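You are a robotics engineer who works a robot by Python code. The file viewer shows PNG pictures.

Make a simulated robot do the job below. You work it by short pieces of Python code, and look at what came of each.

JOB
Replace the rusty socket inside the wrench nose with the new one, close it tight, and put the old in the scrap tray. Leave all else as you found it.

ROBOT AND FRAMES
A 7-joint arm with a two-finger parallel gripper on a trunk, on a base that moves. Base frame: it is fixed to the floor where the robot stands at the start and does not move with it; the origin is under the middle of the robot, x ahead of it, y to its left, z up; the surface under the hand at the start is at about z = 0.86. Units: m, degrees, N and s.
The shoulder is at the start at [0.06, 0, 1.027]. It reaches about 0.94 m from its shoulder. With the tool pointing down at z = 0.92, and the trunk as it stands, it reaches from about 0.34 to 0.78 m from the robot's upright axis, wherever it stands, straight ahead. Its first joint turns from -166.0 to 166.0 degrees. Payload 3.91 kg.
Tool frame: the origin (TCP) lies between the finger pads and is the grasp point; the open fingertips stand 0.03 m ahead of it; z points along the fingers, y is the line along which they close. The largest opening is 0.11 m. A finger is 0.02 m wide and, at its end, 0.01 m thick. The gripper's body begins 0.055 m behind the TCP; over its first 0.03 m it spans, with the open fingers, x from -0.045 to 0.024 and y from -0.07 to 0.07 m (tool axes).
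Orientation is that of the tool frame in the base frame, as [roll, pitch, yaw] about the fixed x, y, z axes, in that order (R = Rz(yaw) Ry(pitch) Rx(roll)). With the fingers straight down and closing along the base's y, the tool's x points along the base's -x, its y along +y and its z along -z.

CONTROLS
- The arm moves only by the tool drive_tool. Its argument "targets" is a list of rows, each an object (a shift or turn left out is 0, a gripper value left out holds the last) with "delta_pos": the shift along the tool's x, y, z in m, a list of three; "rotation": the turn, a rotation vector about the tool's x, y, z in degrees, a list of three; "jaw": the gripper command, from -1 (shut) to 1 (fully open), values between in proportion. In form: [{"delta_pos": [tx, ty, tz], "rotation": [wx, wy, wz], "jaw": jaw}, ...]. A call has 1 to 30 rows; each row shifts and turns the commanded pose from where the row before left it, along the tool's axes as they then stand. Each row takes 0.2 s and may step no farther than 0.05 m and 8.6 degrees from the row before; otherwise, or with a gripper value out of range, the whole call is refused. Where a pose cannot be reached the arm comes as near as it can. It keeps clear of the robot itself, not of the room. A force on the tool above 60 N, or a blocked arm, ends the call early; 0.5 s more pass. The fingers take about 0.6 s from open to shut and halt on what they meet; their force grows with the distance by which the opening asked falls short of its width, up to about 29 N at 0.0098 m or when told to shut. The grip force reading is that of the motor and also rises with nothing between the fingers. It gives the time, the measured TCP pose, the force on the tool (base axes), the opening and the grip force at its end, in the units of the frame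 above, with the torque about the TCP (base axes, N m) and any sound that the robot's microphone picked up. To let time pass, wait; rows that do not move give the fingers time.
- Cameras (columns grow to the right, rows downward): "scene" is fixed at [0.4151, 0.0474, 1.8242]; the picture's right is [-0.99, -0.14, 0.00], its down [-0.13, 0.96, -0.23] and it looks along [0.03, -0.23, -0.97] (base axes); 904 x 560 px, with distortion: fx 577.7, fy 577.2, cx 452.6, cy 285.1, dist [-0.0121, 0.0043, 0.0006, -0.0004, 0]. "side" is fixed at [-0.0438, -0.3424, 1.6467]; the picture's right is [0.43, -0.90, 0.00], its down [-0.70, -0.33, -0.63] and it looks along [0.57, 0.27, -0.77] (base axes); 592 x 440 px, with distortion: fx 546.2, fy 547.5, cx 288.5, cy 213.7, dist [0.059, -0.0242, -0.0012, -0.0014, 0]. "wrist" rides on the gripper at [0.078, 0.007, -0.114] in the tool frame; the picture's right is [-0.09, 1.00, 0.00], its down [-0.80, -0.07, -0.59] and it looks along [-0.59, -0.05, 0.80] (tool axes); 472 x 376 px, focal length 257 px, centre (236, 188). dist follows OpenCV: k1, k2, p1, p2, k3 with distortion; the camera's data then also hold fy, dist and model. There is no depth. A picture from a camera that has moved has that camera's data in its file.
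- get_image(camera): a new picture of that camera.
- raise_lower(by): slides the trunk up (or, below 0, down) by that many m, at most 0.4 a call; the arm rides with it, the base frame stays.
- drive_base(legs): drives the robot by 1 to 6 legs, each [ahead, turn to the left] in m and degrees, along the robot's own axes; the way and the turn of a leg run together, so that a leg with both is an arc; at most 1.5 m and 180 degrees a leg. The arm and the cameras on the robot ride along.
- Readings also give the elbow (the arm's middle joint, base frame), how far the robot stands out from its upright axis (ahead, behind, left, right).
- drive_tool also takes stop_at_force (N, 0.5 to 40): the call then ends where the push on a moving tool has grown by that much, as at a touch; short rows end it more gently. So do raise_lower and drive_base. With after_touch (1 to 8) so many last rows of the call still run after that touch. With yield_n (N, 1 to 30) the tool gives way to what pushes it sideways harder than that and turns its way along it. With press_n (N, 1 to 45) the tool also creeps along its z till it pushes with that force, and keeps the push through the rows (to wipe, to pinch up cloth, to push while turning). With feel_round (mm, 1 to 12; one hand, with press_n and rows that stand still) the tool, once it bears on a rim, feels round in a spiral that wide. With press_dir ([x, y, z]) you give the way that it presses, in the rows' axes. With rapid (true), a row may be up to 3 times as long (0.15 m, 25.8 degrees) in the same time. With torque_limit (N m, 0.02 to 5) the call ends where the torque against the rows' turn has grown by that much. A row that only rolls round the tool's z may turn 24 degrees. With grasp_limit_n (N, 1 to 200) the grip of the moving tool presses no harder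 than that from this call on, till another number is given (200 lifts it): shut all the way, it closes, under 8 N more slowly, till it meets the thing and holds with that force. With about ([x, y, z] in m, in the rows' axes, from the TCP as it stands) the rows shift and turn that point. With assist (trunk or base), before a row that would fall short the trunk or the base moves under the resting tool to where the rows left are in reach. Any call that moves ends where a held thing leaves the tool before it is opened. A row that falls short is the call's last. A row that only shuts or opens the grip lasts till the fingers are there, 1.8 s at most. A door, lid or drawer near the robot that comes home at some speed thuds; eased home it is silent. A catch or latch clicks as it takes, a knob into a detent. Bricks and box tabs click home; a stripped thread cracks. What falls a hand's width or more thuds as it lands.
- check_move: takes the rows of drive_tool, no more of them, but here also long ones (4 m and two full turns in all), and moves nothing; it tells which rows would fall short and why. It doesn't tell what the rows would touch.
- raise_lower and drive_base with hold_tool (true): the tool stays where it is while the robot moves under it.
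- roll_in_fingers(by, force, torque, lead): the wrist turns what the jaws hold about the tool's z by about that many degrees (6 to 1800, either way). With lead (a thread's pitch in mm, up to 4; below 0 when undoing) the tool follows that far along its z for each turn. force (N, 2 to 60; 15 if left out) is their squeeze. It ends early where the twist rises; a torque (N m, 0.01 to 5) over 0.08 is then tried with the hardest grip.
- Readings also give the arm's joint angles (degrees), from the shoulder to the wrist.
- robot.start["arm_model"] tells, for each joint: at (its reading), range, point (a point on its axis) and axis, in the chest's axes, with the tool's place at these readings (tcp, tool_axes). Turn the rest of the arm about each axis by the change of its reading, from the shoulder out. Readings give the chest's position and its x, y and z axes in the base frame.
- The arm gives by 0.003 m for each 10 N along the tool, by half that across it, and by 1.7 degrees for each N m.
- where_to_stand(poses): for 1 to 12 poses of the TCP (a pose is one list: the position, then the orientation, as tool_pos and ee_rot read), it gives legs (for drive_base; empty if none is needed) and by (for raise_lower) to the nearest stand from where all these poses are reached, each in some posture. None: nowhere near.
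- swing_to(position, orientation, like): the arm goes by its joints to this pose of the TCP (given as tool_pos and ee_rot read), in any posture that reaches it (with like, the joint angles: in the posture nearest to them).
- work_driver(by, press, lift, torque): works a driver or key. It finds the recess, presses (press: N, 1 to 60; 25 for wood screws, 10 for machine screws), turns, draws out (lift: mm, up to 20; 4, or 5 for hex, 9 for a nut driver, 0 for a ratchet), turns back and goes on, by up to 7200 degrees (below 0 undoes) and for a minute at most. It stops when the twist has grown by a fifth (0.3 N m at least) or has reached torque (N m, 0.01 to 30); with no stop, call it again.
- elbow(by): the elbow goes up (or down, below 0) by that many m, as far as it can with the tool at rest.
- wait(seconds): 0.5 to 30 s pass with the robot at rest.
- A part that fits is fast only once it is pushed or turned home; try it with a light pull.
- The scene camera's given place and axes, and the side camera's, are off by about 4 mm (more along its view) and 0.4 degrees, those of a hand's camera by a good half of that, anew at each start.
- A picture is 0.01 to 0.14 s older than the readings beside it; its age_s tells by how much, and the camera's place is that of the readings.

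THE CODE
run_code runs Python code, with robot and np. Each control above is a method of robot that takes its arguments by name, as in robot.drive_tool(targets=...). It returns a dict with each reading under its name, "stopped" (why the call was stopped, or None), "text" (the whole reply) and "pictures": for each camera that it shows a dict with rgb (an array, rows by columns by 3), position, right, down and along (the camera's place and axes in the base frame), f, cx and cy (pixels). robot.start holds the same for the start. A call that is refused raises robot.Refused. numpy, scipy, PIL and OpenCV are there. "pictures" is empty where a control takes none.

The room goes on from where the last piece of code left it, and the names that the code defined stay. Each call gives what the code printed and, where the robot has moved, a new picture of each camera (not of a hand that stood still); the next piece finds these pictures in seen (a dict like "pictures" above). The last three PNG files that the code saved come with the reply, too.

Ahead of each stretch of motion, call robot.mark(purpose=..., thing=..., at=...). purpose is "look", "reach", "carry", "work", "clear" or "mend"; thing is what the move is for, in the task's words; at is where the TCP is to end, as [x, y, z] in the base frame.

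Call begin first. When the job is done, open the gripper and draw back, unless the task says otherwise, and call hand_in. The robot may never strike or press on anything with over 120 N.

Request:
begin()

```text
The code runs in /workdir/runs/start0.
time: 0.0
tool_pos: [0.3733, 0.0575, 1.2001]
ee_rot: [180.0, 0.0, 179.9]
contact_force: [-0.7, -0.2, 0.2]
torque: [0.01, -0.02, 0.01]
gripper_width: 0.1099
grasp_force: 0.1
joint angles: [-16.2, -10.7, -4.8, 107.1, -0.9, 83.6, 11.6]
elbow: [0.0298, -0.0126, 1.4057]
trunk travel left (down, up): [-0.472, 0.138]
robot x, y, heading: [-0.0024, 0.0041, -0.2]
stands out: [0.419, 0.25, 0.258, 0.258]
chest position: [-0.0007, -0.0007, 1.0266]
chest axes: [[1.0, 0.0, 0.0], [0.0, 1.0, -0.0001], [0.0, 0.0001, 1.0]]
at 0 s; pictures: scene, wrist, side
```

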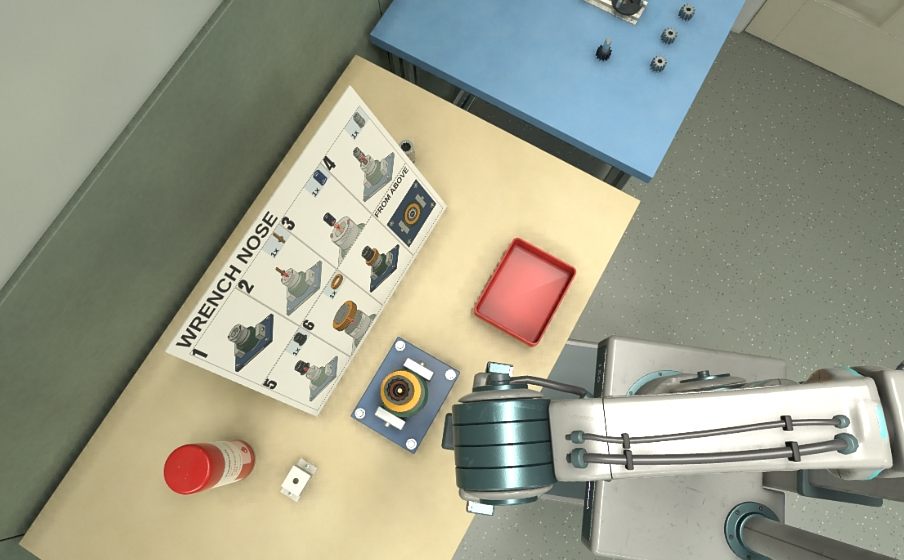

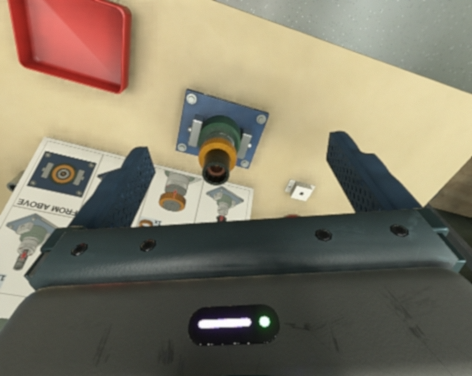

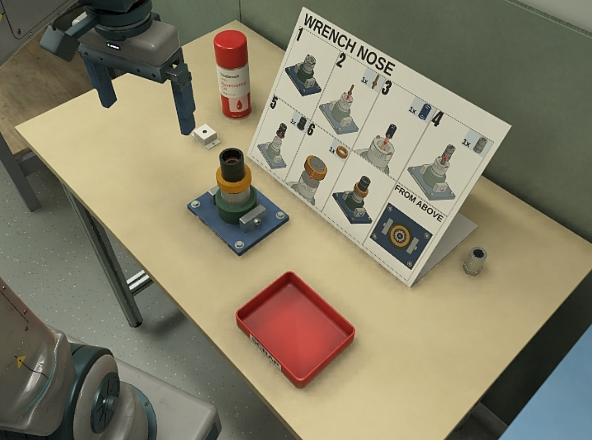

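```python
import cv2, os
from PIL import Image
print(robot.start.keys())
print(robot.start['text'])
print(robot.start['arm_model'])
P=robot.start['pictures']
for k,v in P.items():
    print(k,{a:(b if a!='rgb' else b.shape) for a,b in v.items()})
def crop(rgb,x0,y0,x1,y1,s,name):
    im=Image.fromarray(rgb).crop((x0,y0,x1,y1))
    im=im.resize((int(im.width*s),int(im.height*s)),Image.LANCZOS); im.save(name); return im
crop(P['side']['rgb'],240,0,520,290,4,'a.png')
im=crop(P['scene']['rgb'],150,70,470,430,4,'b.png'); im.rotate(-55,expand=True,resample=Image.BICUBIC).save('b.png')
crop(P['side']['rgb'],170,110,310,270,7,'c.png')
```

```text
dict_keys(['stopped', 'text', 'time', 'tool_pos', 'ee_rot', 'contact_force', 'torque', 'gripper_width', 'grasp_force', 'joint angles', 'elbow', 'trunk travel left (down, up)', 'robot x, y, heading', 'stands out', 'chest position', 'chest axes', 'pictures', 'arm_model'])
time: 0.0
tool_pos: [0.3733, 0.0575, 1.2001]
ee_rot: [180.0, 0.0, 179.9]
contact_force: [-0.7, -0.2, 0.2]
torque: [0.01, -0.02, 0.01]
gripper_width: 0.1099
grasp_force: 0.1
joint angles: [-16.2, -10.7, -4.8, 107.1, -0.9, 83.6, 11.6]
elbow: [0.0298, -0.0126, 1.4057]
trunk travel left (down, up): [-0.472, 0.138]
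robot x, y, heading: [-0.0024, 0.0041, -0.2]
stands out: [0.419, 0.25, 0.258, 0.258]
chest position: [-0.0007, -0.0007, 1.0266]
chest axes: [[1.0, 0.0, 0.0], [0.0, 1.0, -0.0001], [0.0, 0.0001, 1.0]]
{'at': [-16.18, -10.71, -4.76, 107.09, -0.89, 83.59, 11.6], 'range': [[-164.0, 164.0], [-84.0, 118.0], [-147.0, 147.0], [2.0, 147.0], [-164.0, 164.0], [-115.0, 115.0], [-172.0, 172.0]], 'point': [[0.06, -0.0001, -0.1599], [0.06, -0.0001, 0.0001], [0.0396, -0.006, 0.1121], [0.0286, -0.0125, 0.3804], [0.1419, 0.0101, 0.4055], [0.3735, 0.0577, 0.3789], [0.3735, 0.0577, 0.3089]], 'axis': [[0.0, 0.0001, -1.0], [-0.2786, 0.9604, 0.0001], [-0.1785, -0.0519, 0.9826], [-0.1992, 0.9798, 0.0155], [0.9735, 0.1997, -0.1118], [-0.201, 0.9796, 0.0002], [-0.0001, 0.0001, -1.0]], 'slides': [False, False, False, False, False, False, False], 'tcp': [0.3735, 0.0577, 0.1739], 'tool_axes': [[-1.0, 0.0001, 0.0001], [0.0001, 1.0, 0.0001], [-0.0001, 0.0001, -1.0]]}
scene {'position': array([0.4151, 0.0474, 1.8242]), 'right': array([-0.9906, -0.1371,  0.    ]), 'down': array([-0.1335,  0.9643, -0.2286]), 'along': array([ 0.0313, -0.2265, -0.9735]), 'f': 577.7, 'cx': 452.6, 'cy': 285.1, 'fy': 577.2, 'dist': array([-0.0121,  0.0043,  0.0006, -0.0004,  0.    ]), 'model': 'radial', 'age_s': 0.075, 'rgb': (560, 904, 3)}
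wrist {'position': array([0.2961, 0.0654, 1.3147]), 'right': array([8.800e-02, 9.961e-01, 2.000e-04]), 'down': array([ 0.8006, -0.0709,  0.5951]), 'along': array([ 0.5928, -0.0523, -0.8037]), 'f': 257.4, 'cx': 236.0, 'cy': 188.0, 'age_s': 0.047, 'rgb': (376, 472, 3)}
side {'position': array([-0.0438, -0.3424,  1.6467]), 'right': array([ 0.4286, -0.9035,  0.    ]), 'down': array([-0.6994, -0.3318, -0.6331]), 'along': array([ 0.572 ,  0.2713, -0.7741]), 'f': 546.2, 'cx': 288.5, 'cy': 213.7, 'fy': 547.5, 'dist': array([ 0.059 , -0.0242, -0.0012, -0.0014,  0.    ]), 'model': 'radial', 'age_s': 0.124, 'rgb': (440, 592, 3)}
at 0 s; pictures: a.png, b.png, c.png
```

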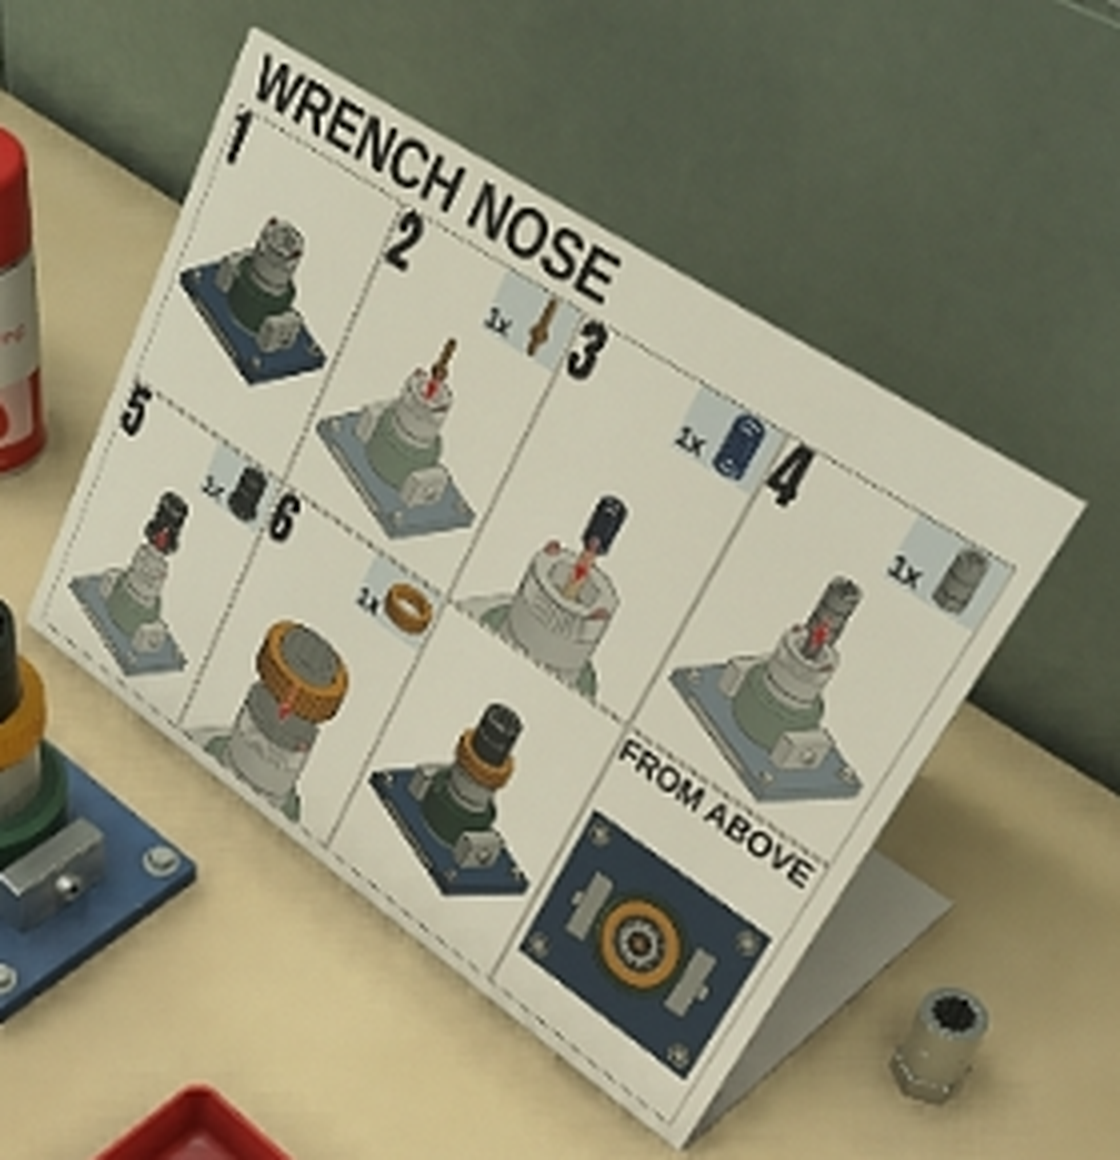

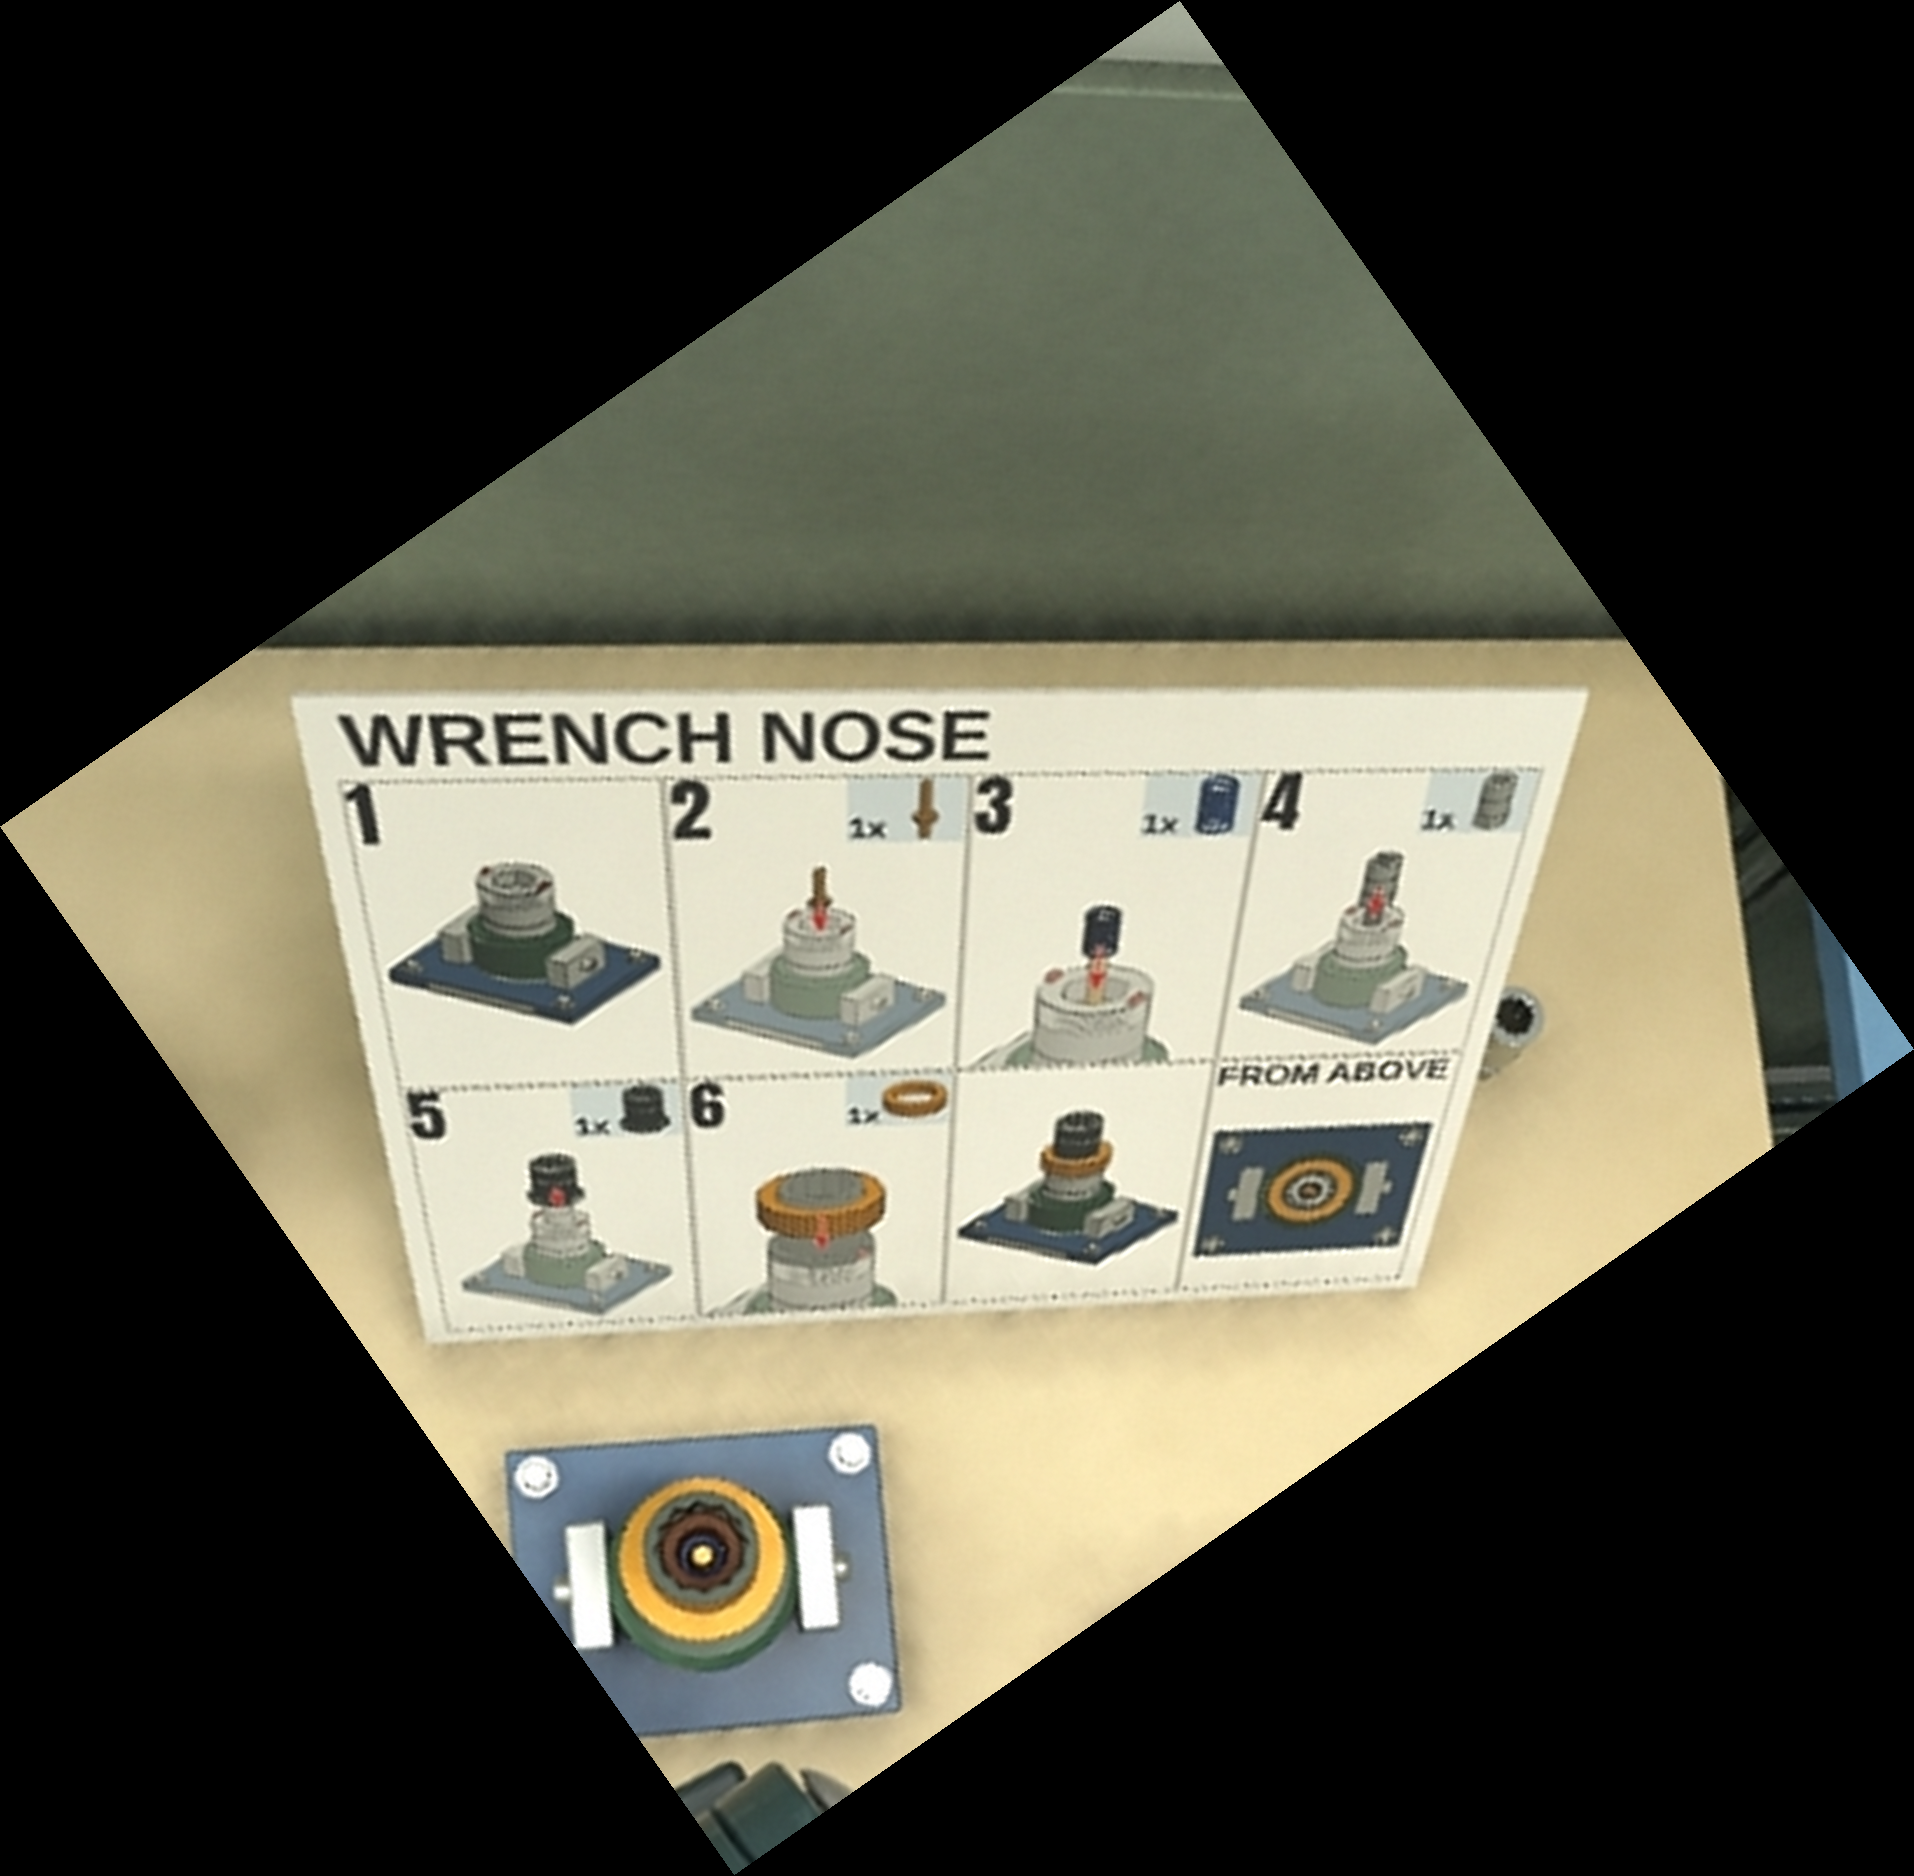

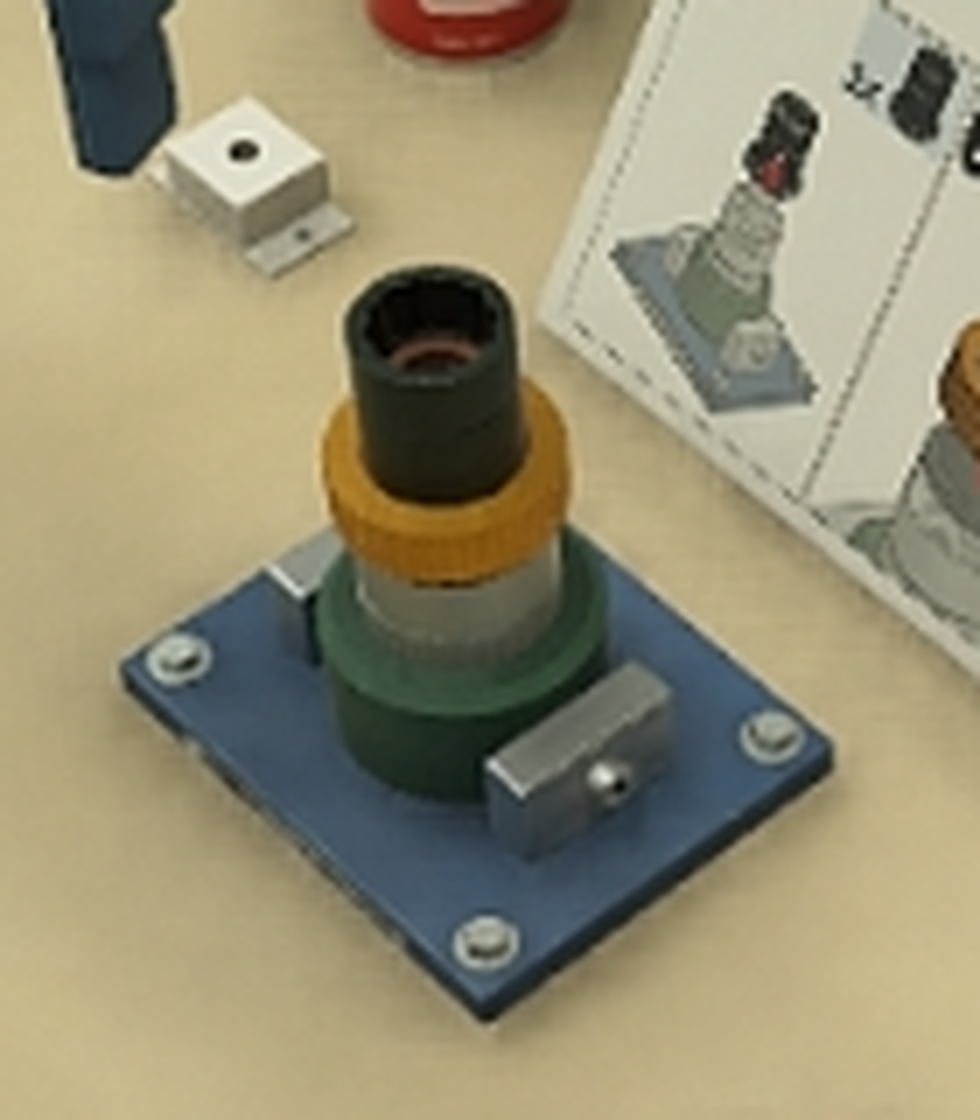

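```python
import time
def avg(cam,n=8):
    L=[]
    for i in range(n):
        r=robot.get_image(camera=cam); p=r['pictures'][cam]; L.append(p['rgb'].astype(np.float32))
    p=dict(p); p['rgbf']=np.mean(L,0); p['rgb']=np.clip(np.round(p['rgbf']),0,255).astype(np.uint8); p['stack']=L
    return p
t=time.time()
S0=avg('scene',12); D0=avg('side',12); W0=avg('wrist',12)
print(time.time()-t)
print([np.std(x['stack'],0).mean() for x in (S0,D0,W0)])
# rectify the board
def rect(p,quad,W=1800,H=1300):
    M=cv2.getPerspectiveTransform(np.float32(quad),np.float32([[0,0],[W,0],[W,H],[0,H]]))
    return cv2.warpPerspective(p['rgb'],M,(W,H),flags=cv2.INTER_LANCZOS4)
Image.fromarray(rect(D0,[[303,6],[511,125],[411,287],[247,155]])).save('a.png')
Image.fromarray(rect(S0,[[166,351],[350,86],[446,206],[317,414]])).save('b.png')
crop(S0['rgb'],345,330,465,460,9,'c.png')
```

```text
18.184176921844482
[np.float32(0.7348867), np.float32(0.71654516), np.float32(5.5550904)]
at 0 s; pictures: a.png, b.png, c.png
```

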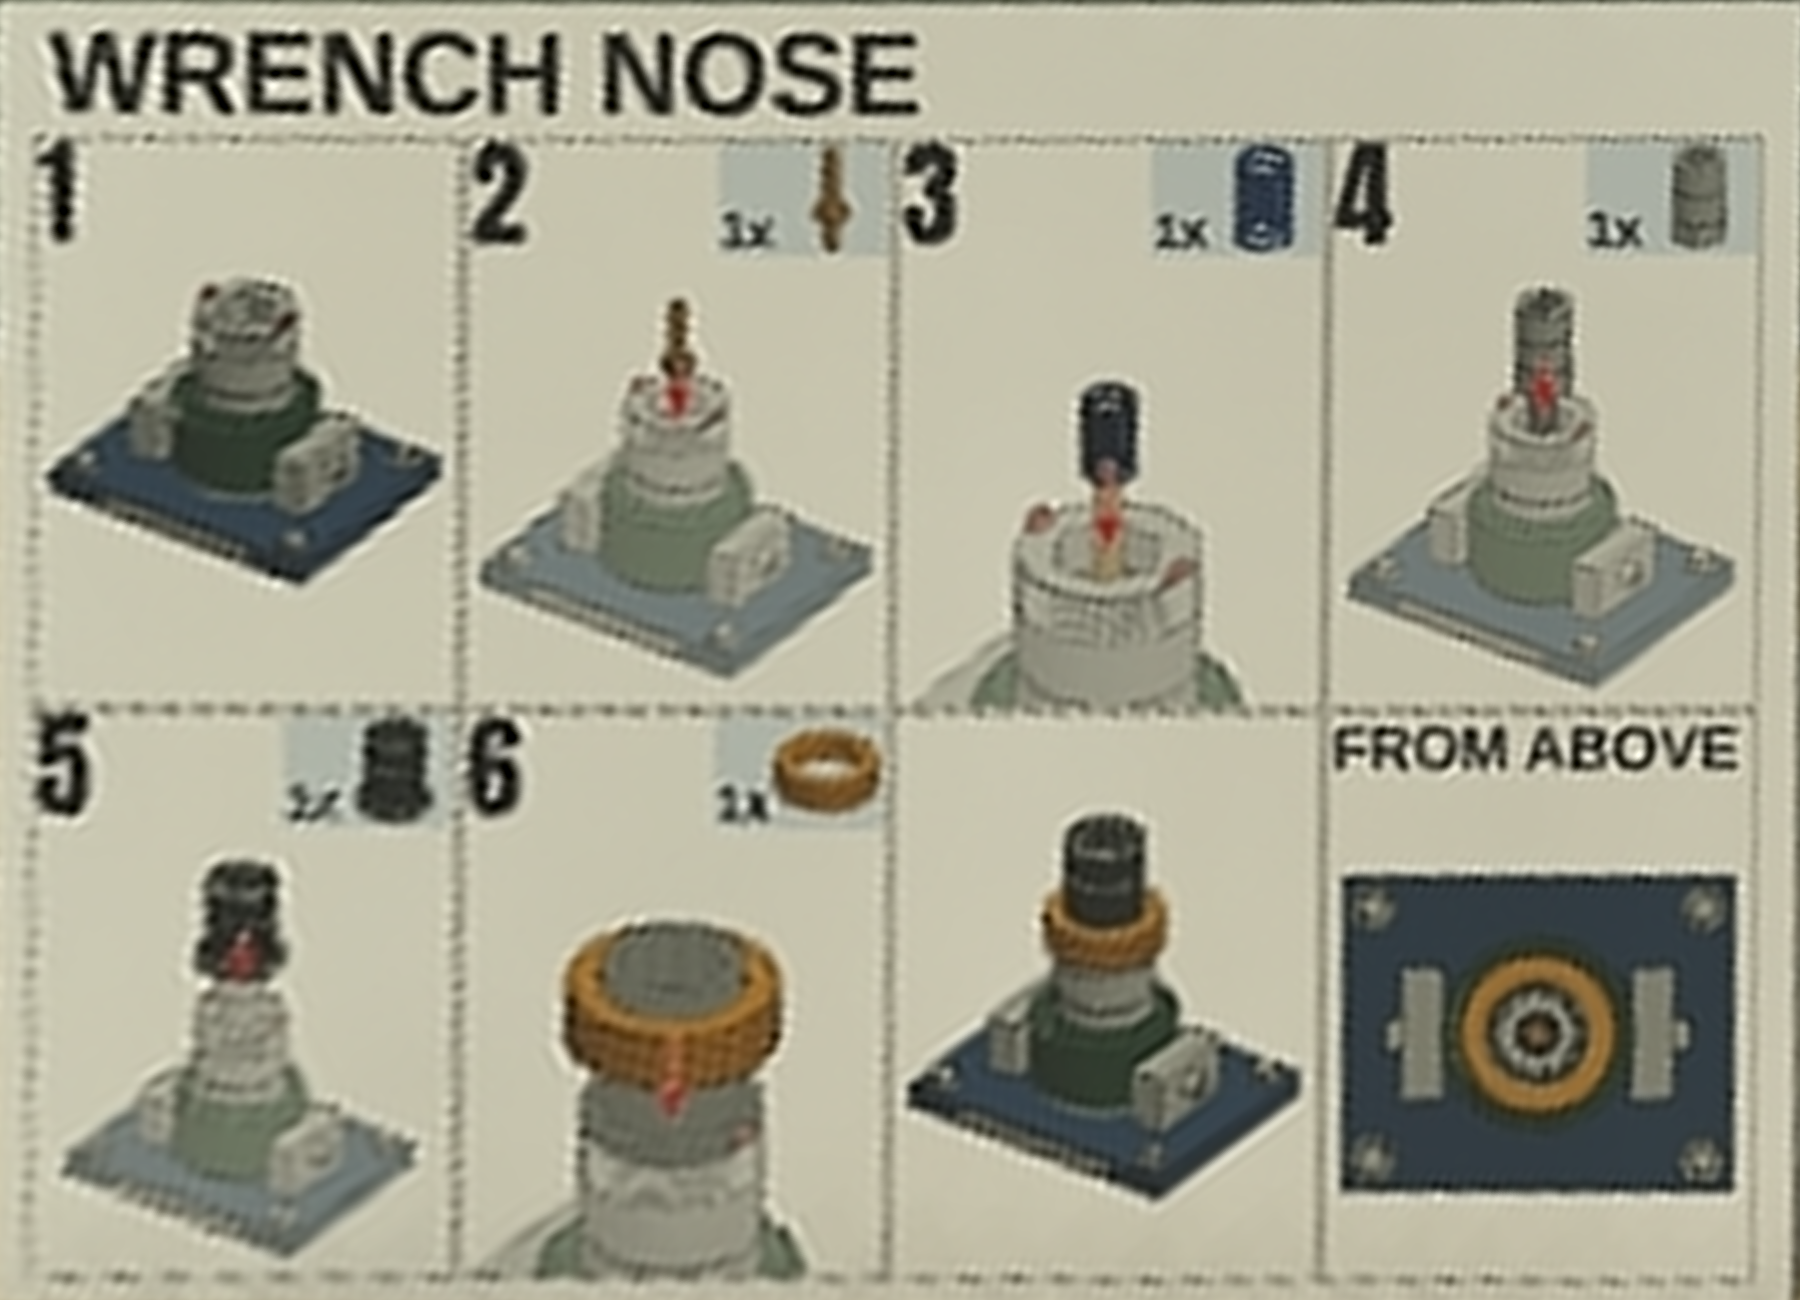

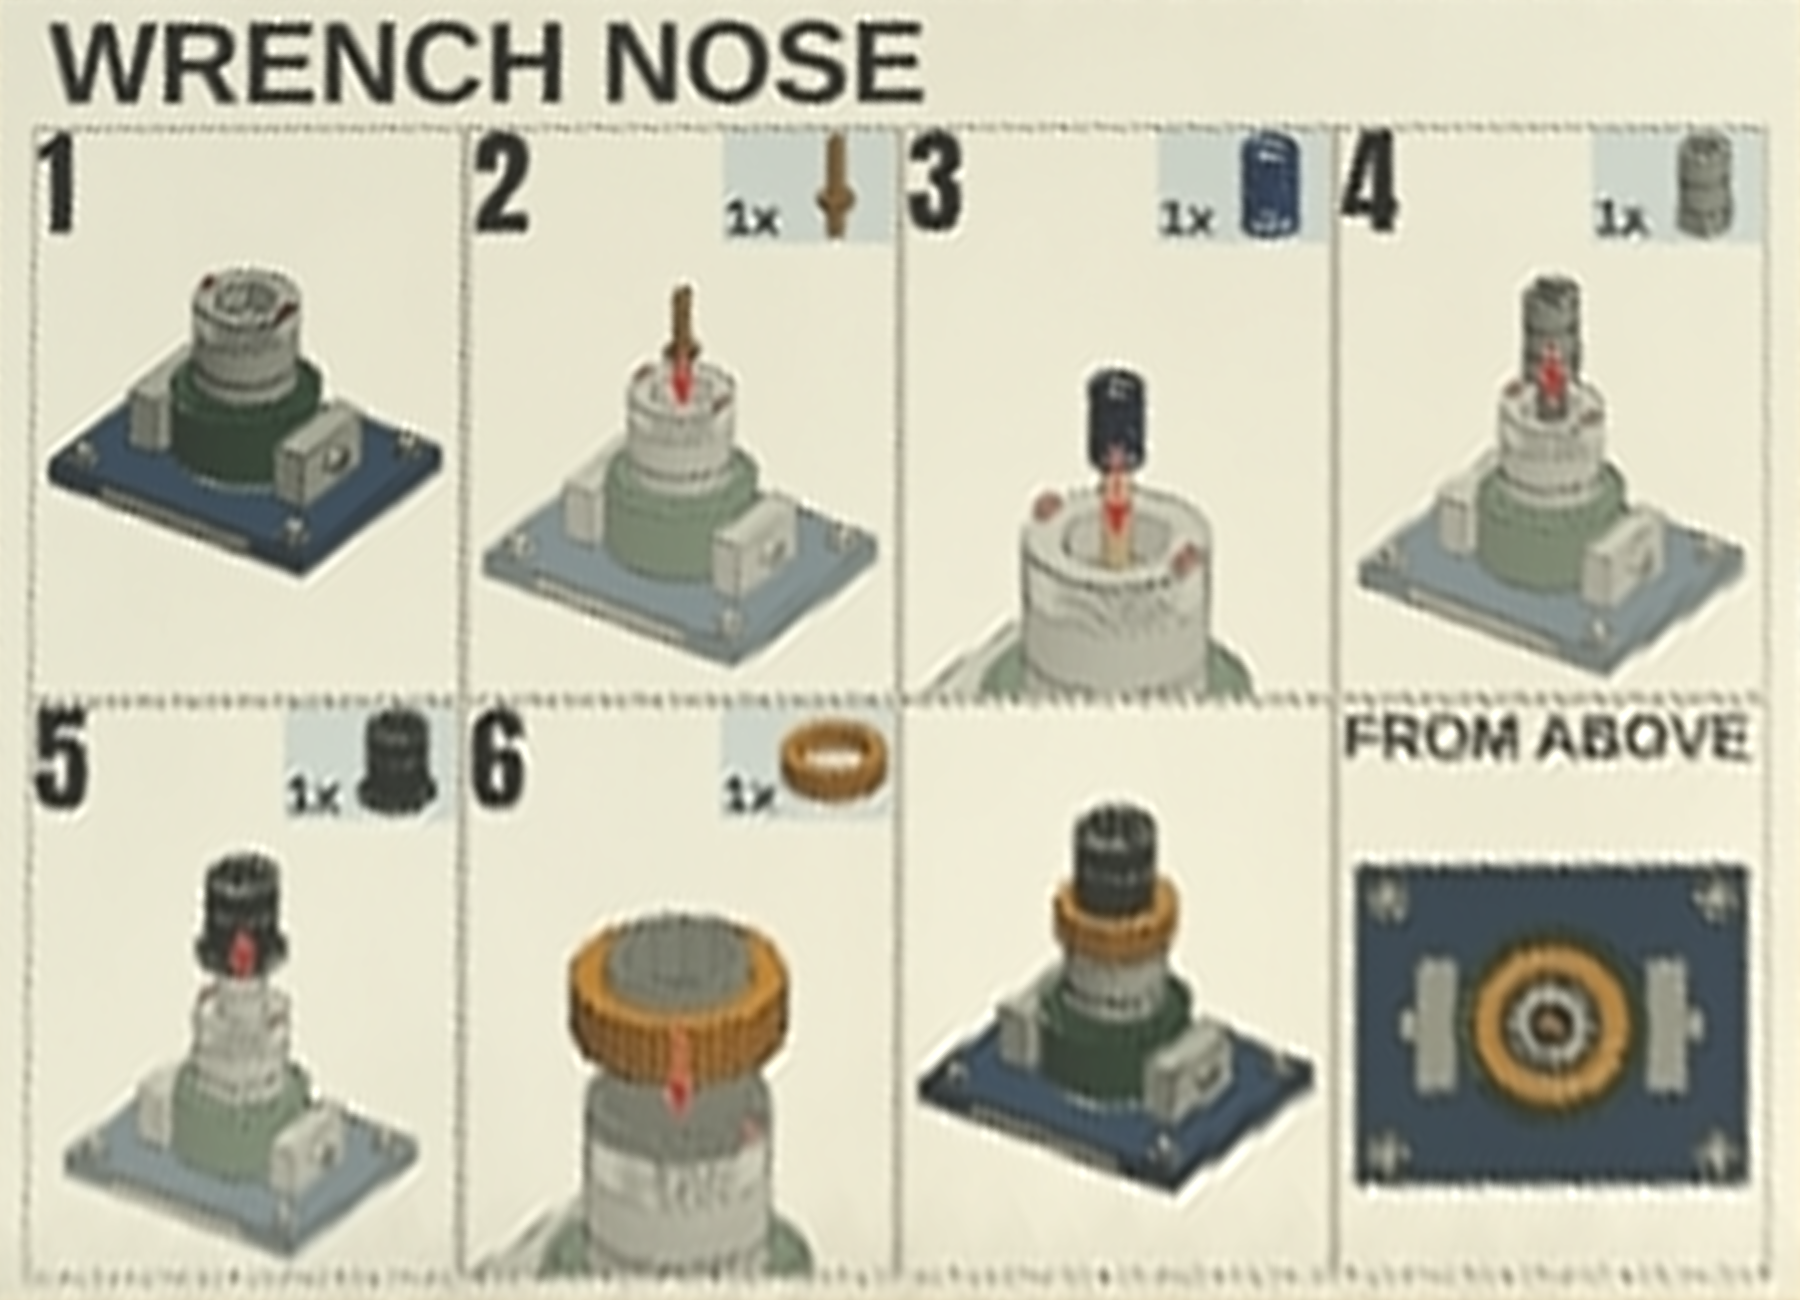

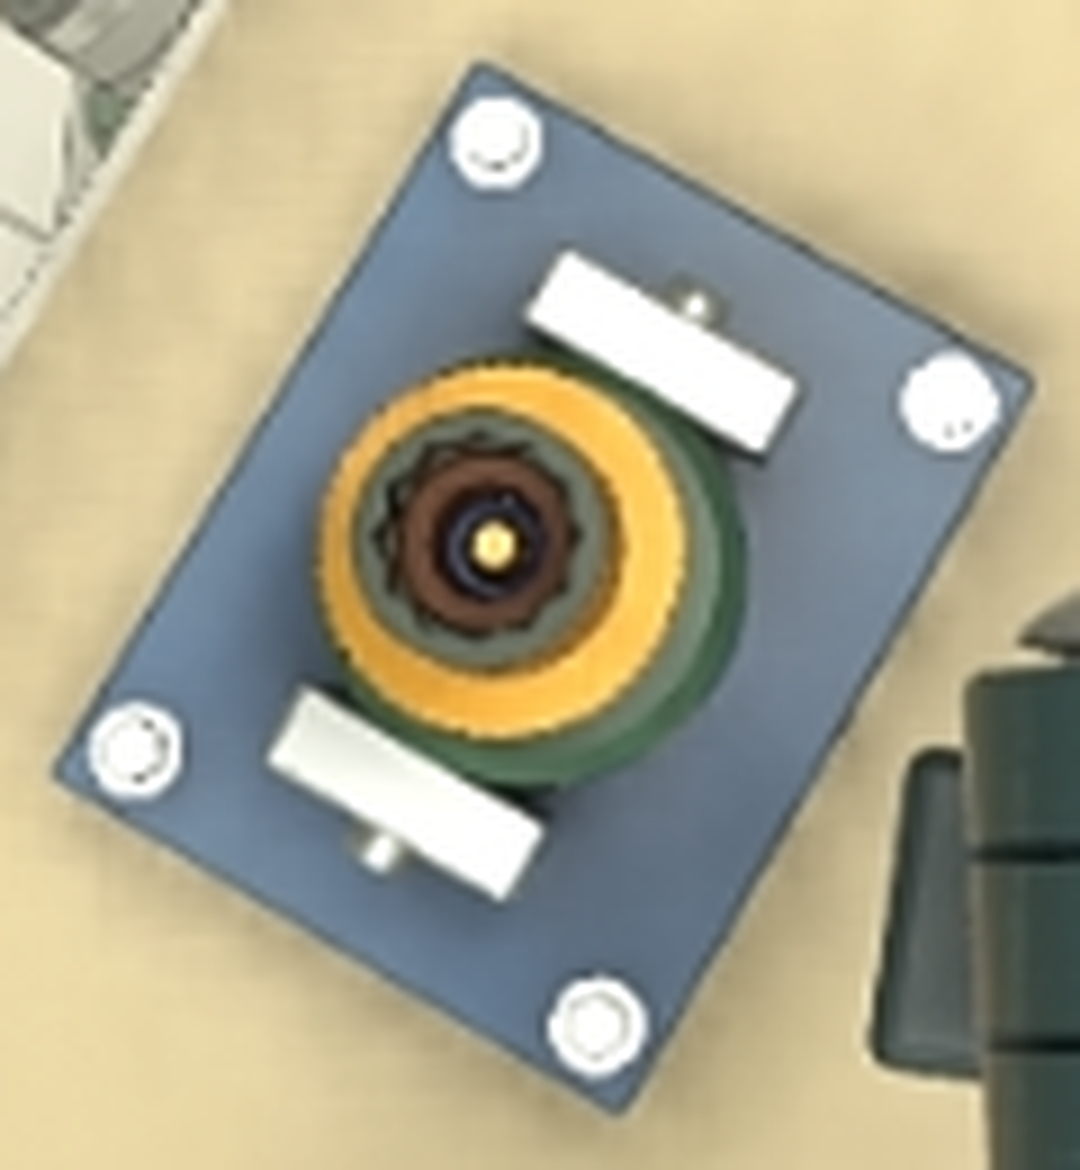

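```python
from scipy.spatial.transform import Rotation as Rot
from scipy.optimize import least_squares
def camR(p):
    R=np.array([p['right'],p['down'],p['along']],float); U,_,V=np.linalg.svd(R); return U@V
def camK(p): return np.array([[p['f'],0,p['cx']],[0,p.get('fy',p['f']),p['cy']],[0,0,1.]])
def camD(p): return np.array(p.get('dist',np.zeros(5)),float)
# pixel convention here: continuous coords with pixel (0,0) centre at 0.5 -> PO offset
def proj(p,X):
    X=np.atleast_2d(np.array(X,float)); Xc=(X-p['position'])@camR(p).T
    uv,_=cv2.projectPoints(Xc,np.zeros(3),np.zeros(3),camK(p),camD(p)); return uv[:,0]
def ray(p,uv):
    x=cv2.undistortPoints(np.array(uv,float).reshape(-1,1,2),camK(p),camD(p))[:,0]
    d=np.c_[x,np.ones(len(x))]@camR(p); d/=np.linalg.norm(d,axis=1)[:,None]; return d if len(d)>1 else d[0]
def onz(p,uv,z):
    d=ray(p,uv); 
    if d.ndim==1: return p['position']+d*(z-p['position'][2])/d[2]
    return p['position']+d*((z-p['position'][2])/d[:,2])[:,None]
def tri(*obs):
    A=np.zeros((3,3));b=np.zeros(3)
    for p,uv in obs:
        d=ray(p,uv);M=np.eye(3)-np.outer(d,d);A+=M;b+=M@p['position']
    X=np.linalg.solve(A,b); return X,[np.round(proj(p,X)[0]-uv,2) for p,uv in obs]
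np.set_printoptions(precision=4,suppress=True,linewidth=160)
sc=lambda x,y:(345+x/9,330+y/9); sd=lambda x,y:(170+x/7,110+y/7)
print('top',tri((S0,sc(482,537)),(D0,sd(432,325))))
for a,b in [((496,143),(772,735)),((950,400),(486,942)),((597,1027),(178,659))]:
    print('bolt',tri((S0,sc(*a)),(D0,sd(*b))))
for a,b in [((477,57),(835,745)),((1038,378),(487,995)),((622,1118),(118,665))]:
    print('corner',tri((S0,sc(*a)),(D0,sd(*b))))
for a,b in zip([[166,351],[350,86],[446,206],[317,414]],[[303,6],[511,125],[411,287],[247,155]]):
    print('board',tri((S0,a),(D0,b)))
crop(W0['rgb'],165,80,285,200,9,'a.png')
crop(D0['rgb'],440,205,510,290,12,'b.png')
crop(S0['rgb'],385,125,435,175,18,'c.png')
```

```text
top (array([0.495 , 0.0162, 1.0114]), [array([-0., -0.]), array([-0.,  0.])])
bolt (array([ 0.5172, -0.0597,  0.875 ]), [array([-0.02, -0.04]), array([-0.04,  0.01])])
bolt (array([ 0.4281, -0.0244,  0.874 ]), [array([0.19, 0.31]), array([ 0.33, -0.08])])
bolt (array([0.4744, 0.093 , 0.8741]), [array([0.27, 0.45]), array([ 0.44, -0.09])])
corner (array([ 0.5234, -0.0751,  0.8722]), [array([0.03, 0.05]), array([ 0.05, -0.01])])
corner (array([ 0.4135, -0.0314,  0.8737]), [array([-0.16, -0.27]), array([-0.29,  0.07])])
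corner (array([0.4679, 0.1079, 0.8711]), [array([0.28, 0.46]), array([ 0.45, -0.09])])
board (array([0.7667, 0.0141, 1.1332]), [array([-0.04, -0.08]), array([-0.06,  0.02])])
board (array([ 0.6137, -0.3716,  1.1286]), [array([-0.64, -1.81]), array([-1.76,  0.8 ])])
board (array([ 0.4783, -0.3182,  0.8642]), [array([-0.46, -1.01]), array([-1.13,  0.34])])
board (array([0.6317, 0.0684, 0.8714]), [array([0.51, 0.92]), array([ 0.81, -0.21])])
at 0 s; pictures: a.png, b.png, c.png
```

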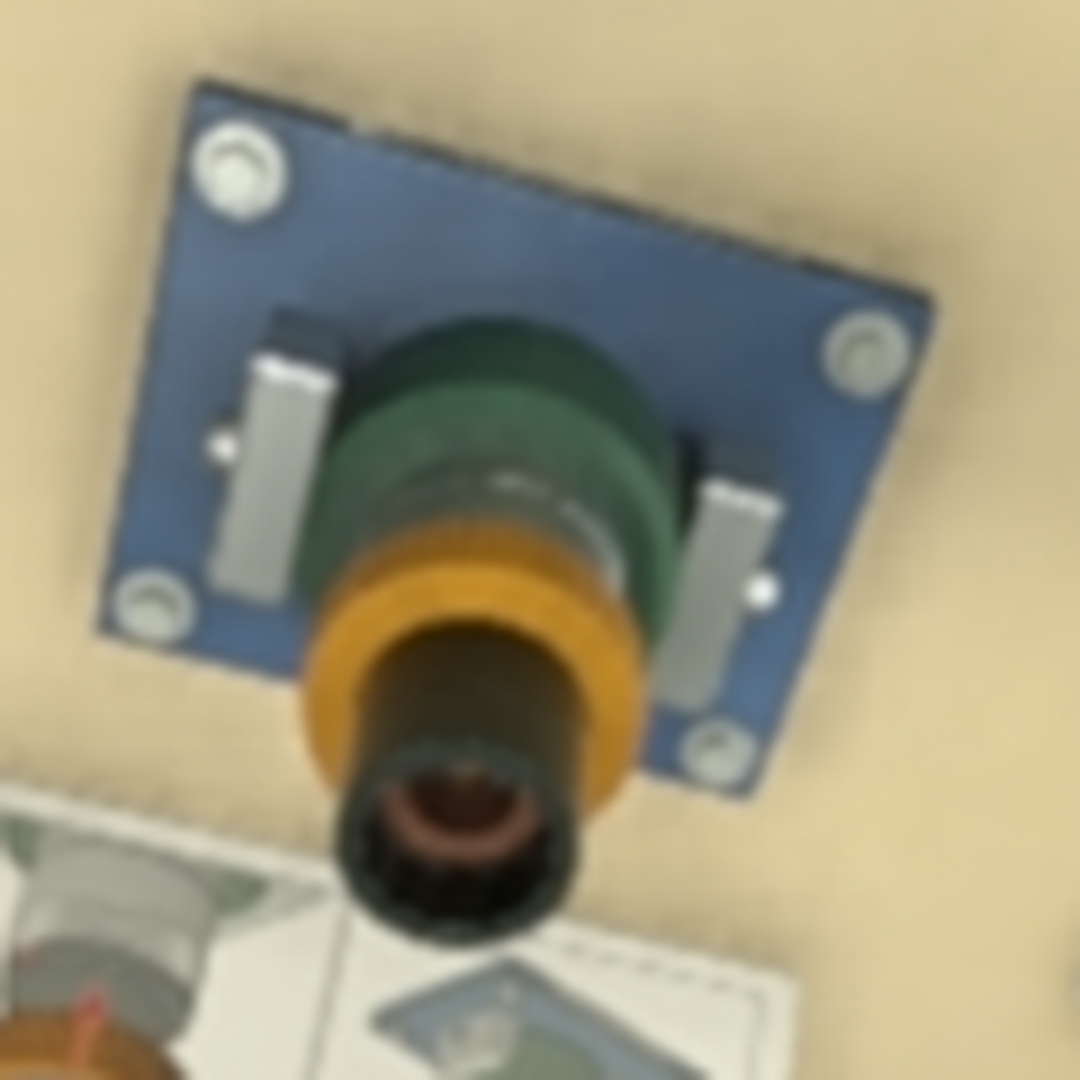

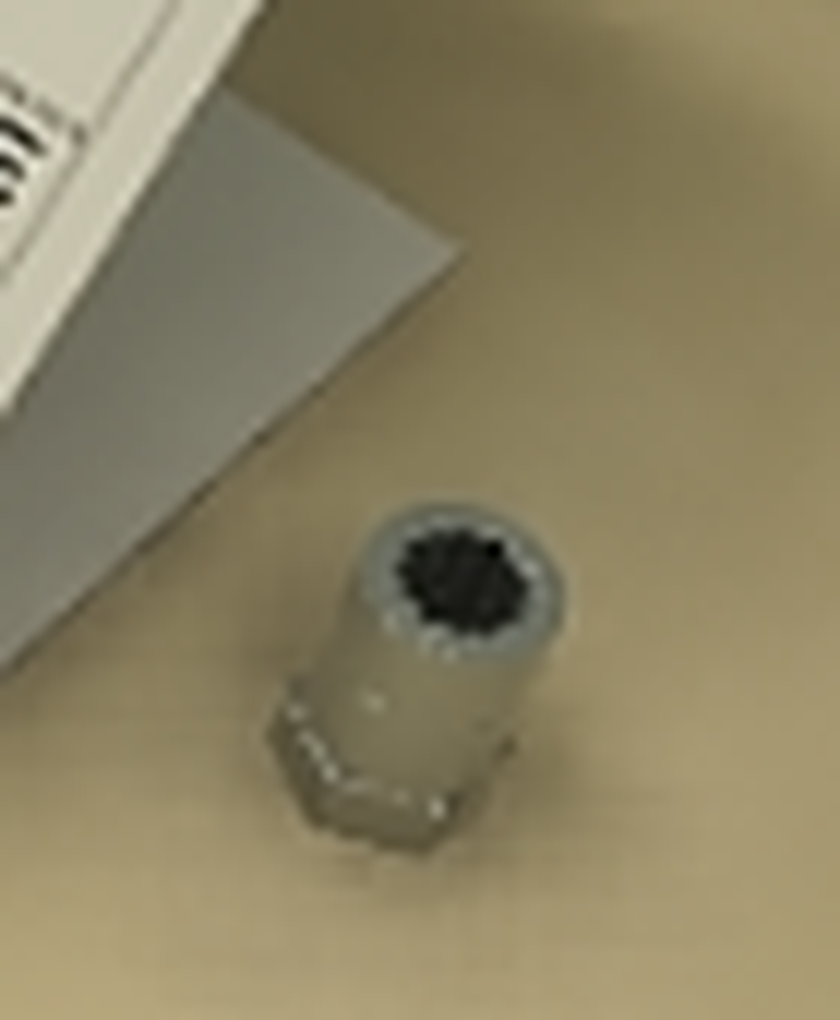

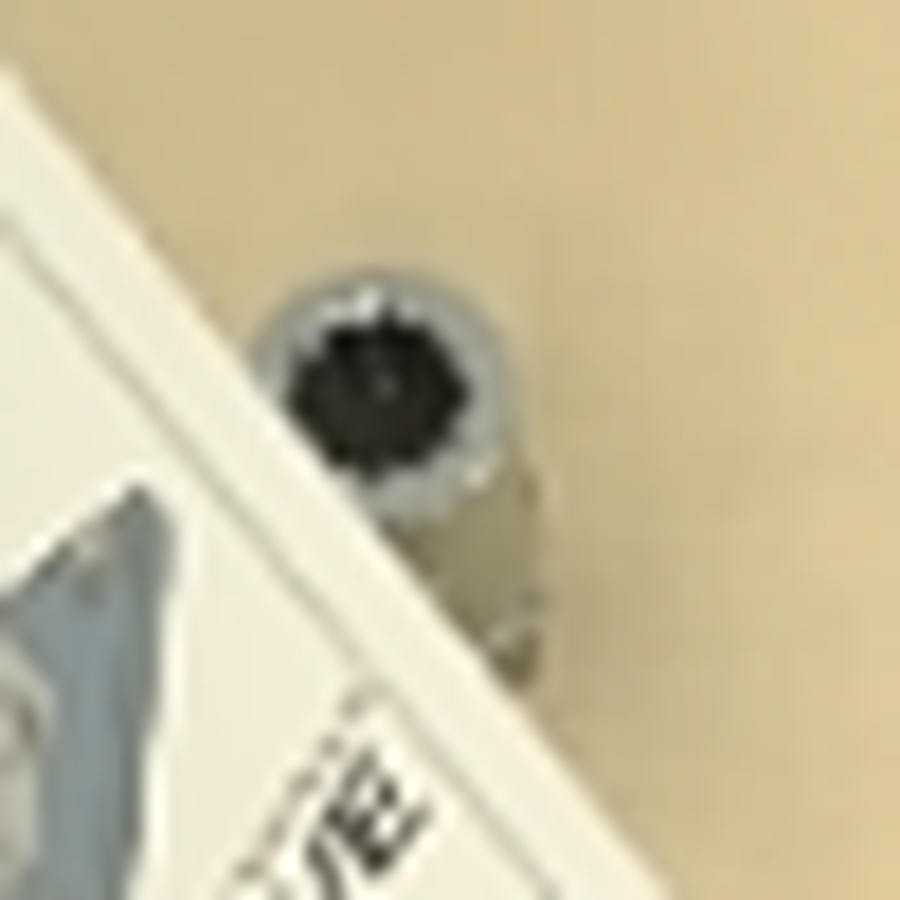

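```python
from PIL import ImageDraw
wr=lambda x,y:(165+x/9,80+y/9)
print('top',tri((S0,sc(482,537)),(D0,sd(432,325)),(W0,wr(458,843))))
for a,b,c in [((496,143),(772,735),(153,607)),((950,400),(486,942),(239,171)),((597,1027),(178,659),(866,354))]:
    print('bolt',tri((S0,sc(*a)),(D0,sd(*b)),(W0,wr(*c))))
print('bolt',tri((S0,sc(135,750)),(W0,wr(717,752))))
print('new',tri((S0,(385+378/18,125+392/18)),(D0,(440+462/12,205+581/12))))
def circ(c,r,z,n=72):
    a=np.linspace(0,2*np.pi,n+1); return np.c_[c[0]+r*np.cos(a),c[1]+r*np.sin(a),np.full(n+1,z)]
def over(p,box,s,curves,name=None,gain=1,gamma=1):
    x0,y0,x1,y1=box
    rgb=np.clip(255*(p['rgb']/255.*gain)**gamma,0,255).astype(np.uint8)
    im=Image.fromarray(rgb).crop(box); im=im.resize((int(im.width*s),int(im.height*s)),Image.BICUBIC)
    d=ImageDraw.Draw(im); cols=['red','cyan','magenta','lime','blue','white','yellow']
    for i,c in enumerate(curves):
        uv=(proj(p,c)-[x0,y0])*s
        if len(uv)==1: u,v=uv[0]; d.line([u-6,v,u+6,v],fill=cols[i%7]); d.line([u,v-6,u,v+6],fill=cols[i%7])
        else: d.line([tuple(q) for q in uv],fill=cols[i%7],width=1)
    if name: im.save(name)
    return im
C=np.array([0.4952,0.0163])
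cur=[circ(C,.019,1.0114),circ(C,.030,.970),circ(C,.030,.954),circ(C,.04,.907),circ(C,.04,.872),circ(C,.0135,.995)]
over(S0,(365,355,440,430),12,cur,'a.png');over(D0,(200,140,275,235),11,cur,'b.png');over(W0,(185,105,250,195),12,cur,'c.png')
```

```text
top (array([0.4955, 0.0175, 1.0088]), [array([-0.29,  0.99]), array([-0.42,  0.75]), array([-1.09,  0.96])])
bolt (array([ 0.5176, -0.0589,  0.8729]), [array([-0.21,  0.52]), array([-0.28,  0.45]), array([-0.54,  0.46])])
bolt (array([ 0.4284, -0.0235,  0.8722]), [array([-0.08,  0.91]), array([0.04, 0.23]), array([-0.73,  0.33])])
bolt (array([0.4745, 0.0938, 0.8731]), [array([0.17, 0.94]), array([0.17, 0.08]), array([-0.59,  0.3 ])])
bolt (array([0.5647, 0.0579, 0.8701]), [array([-0.19,  0.83]), array([-0.67,  0.01])])
new (array([ 0.559 , -0.4   ,  0.9073]), [array([-0.34, -0.86]), array([-0.94,  0.32])])
at 0 s; pictures: a.png, b.png, c.png
```

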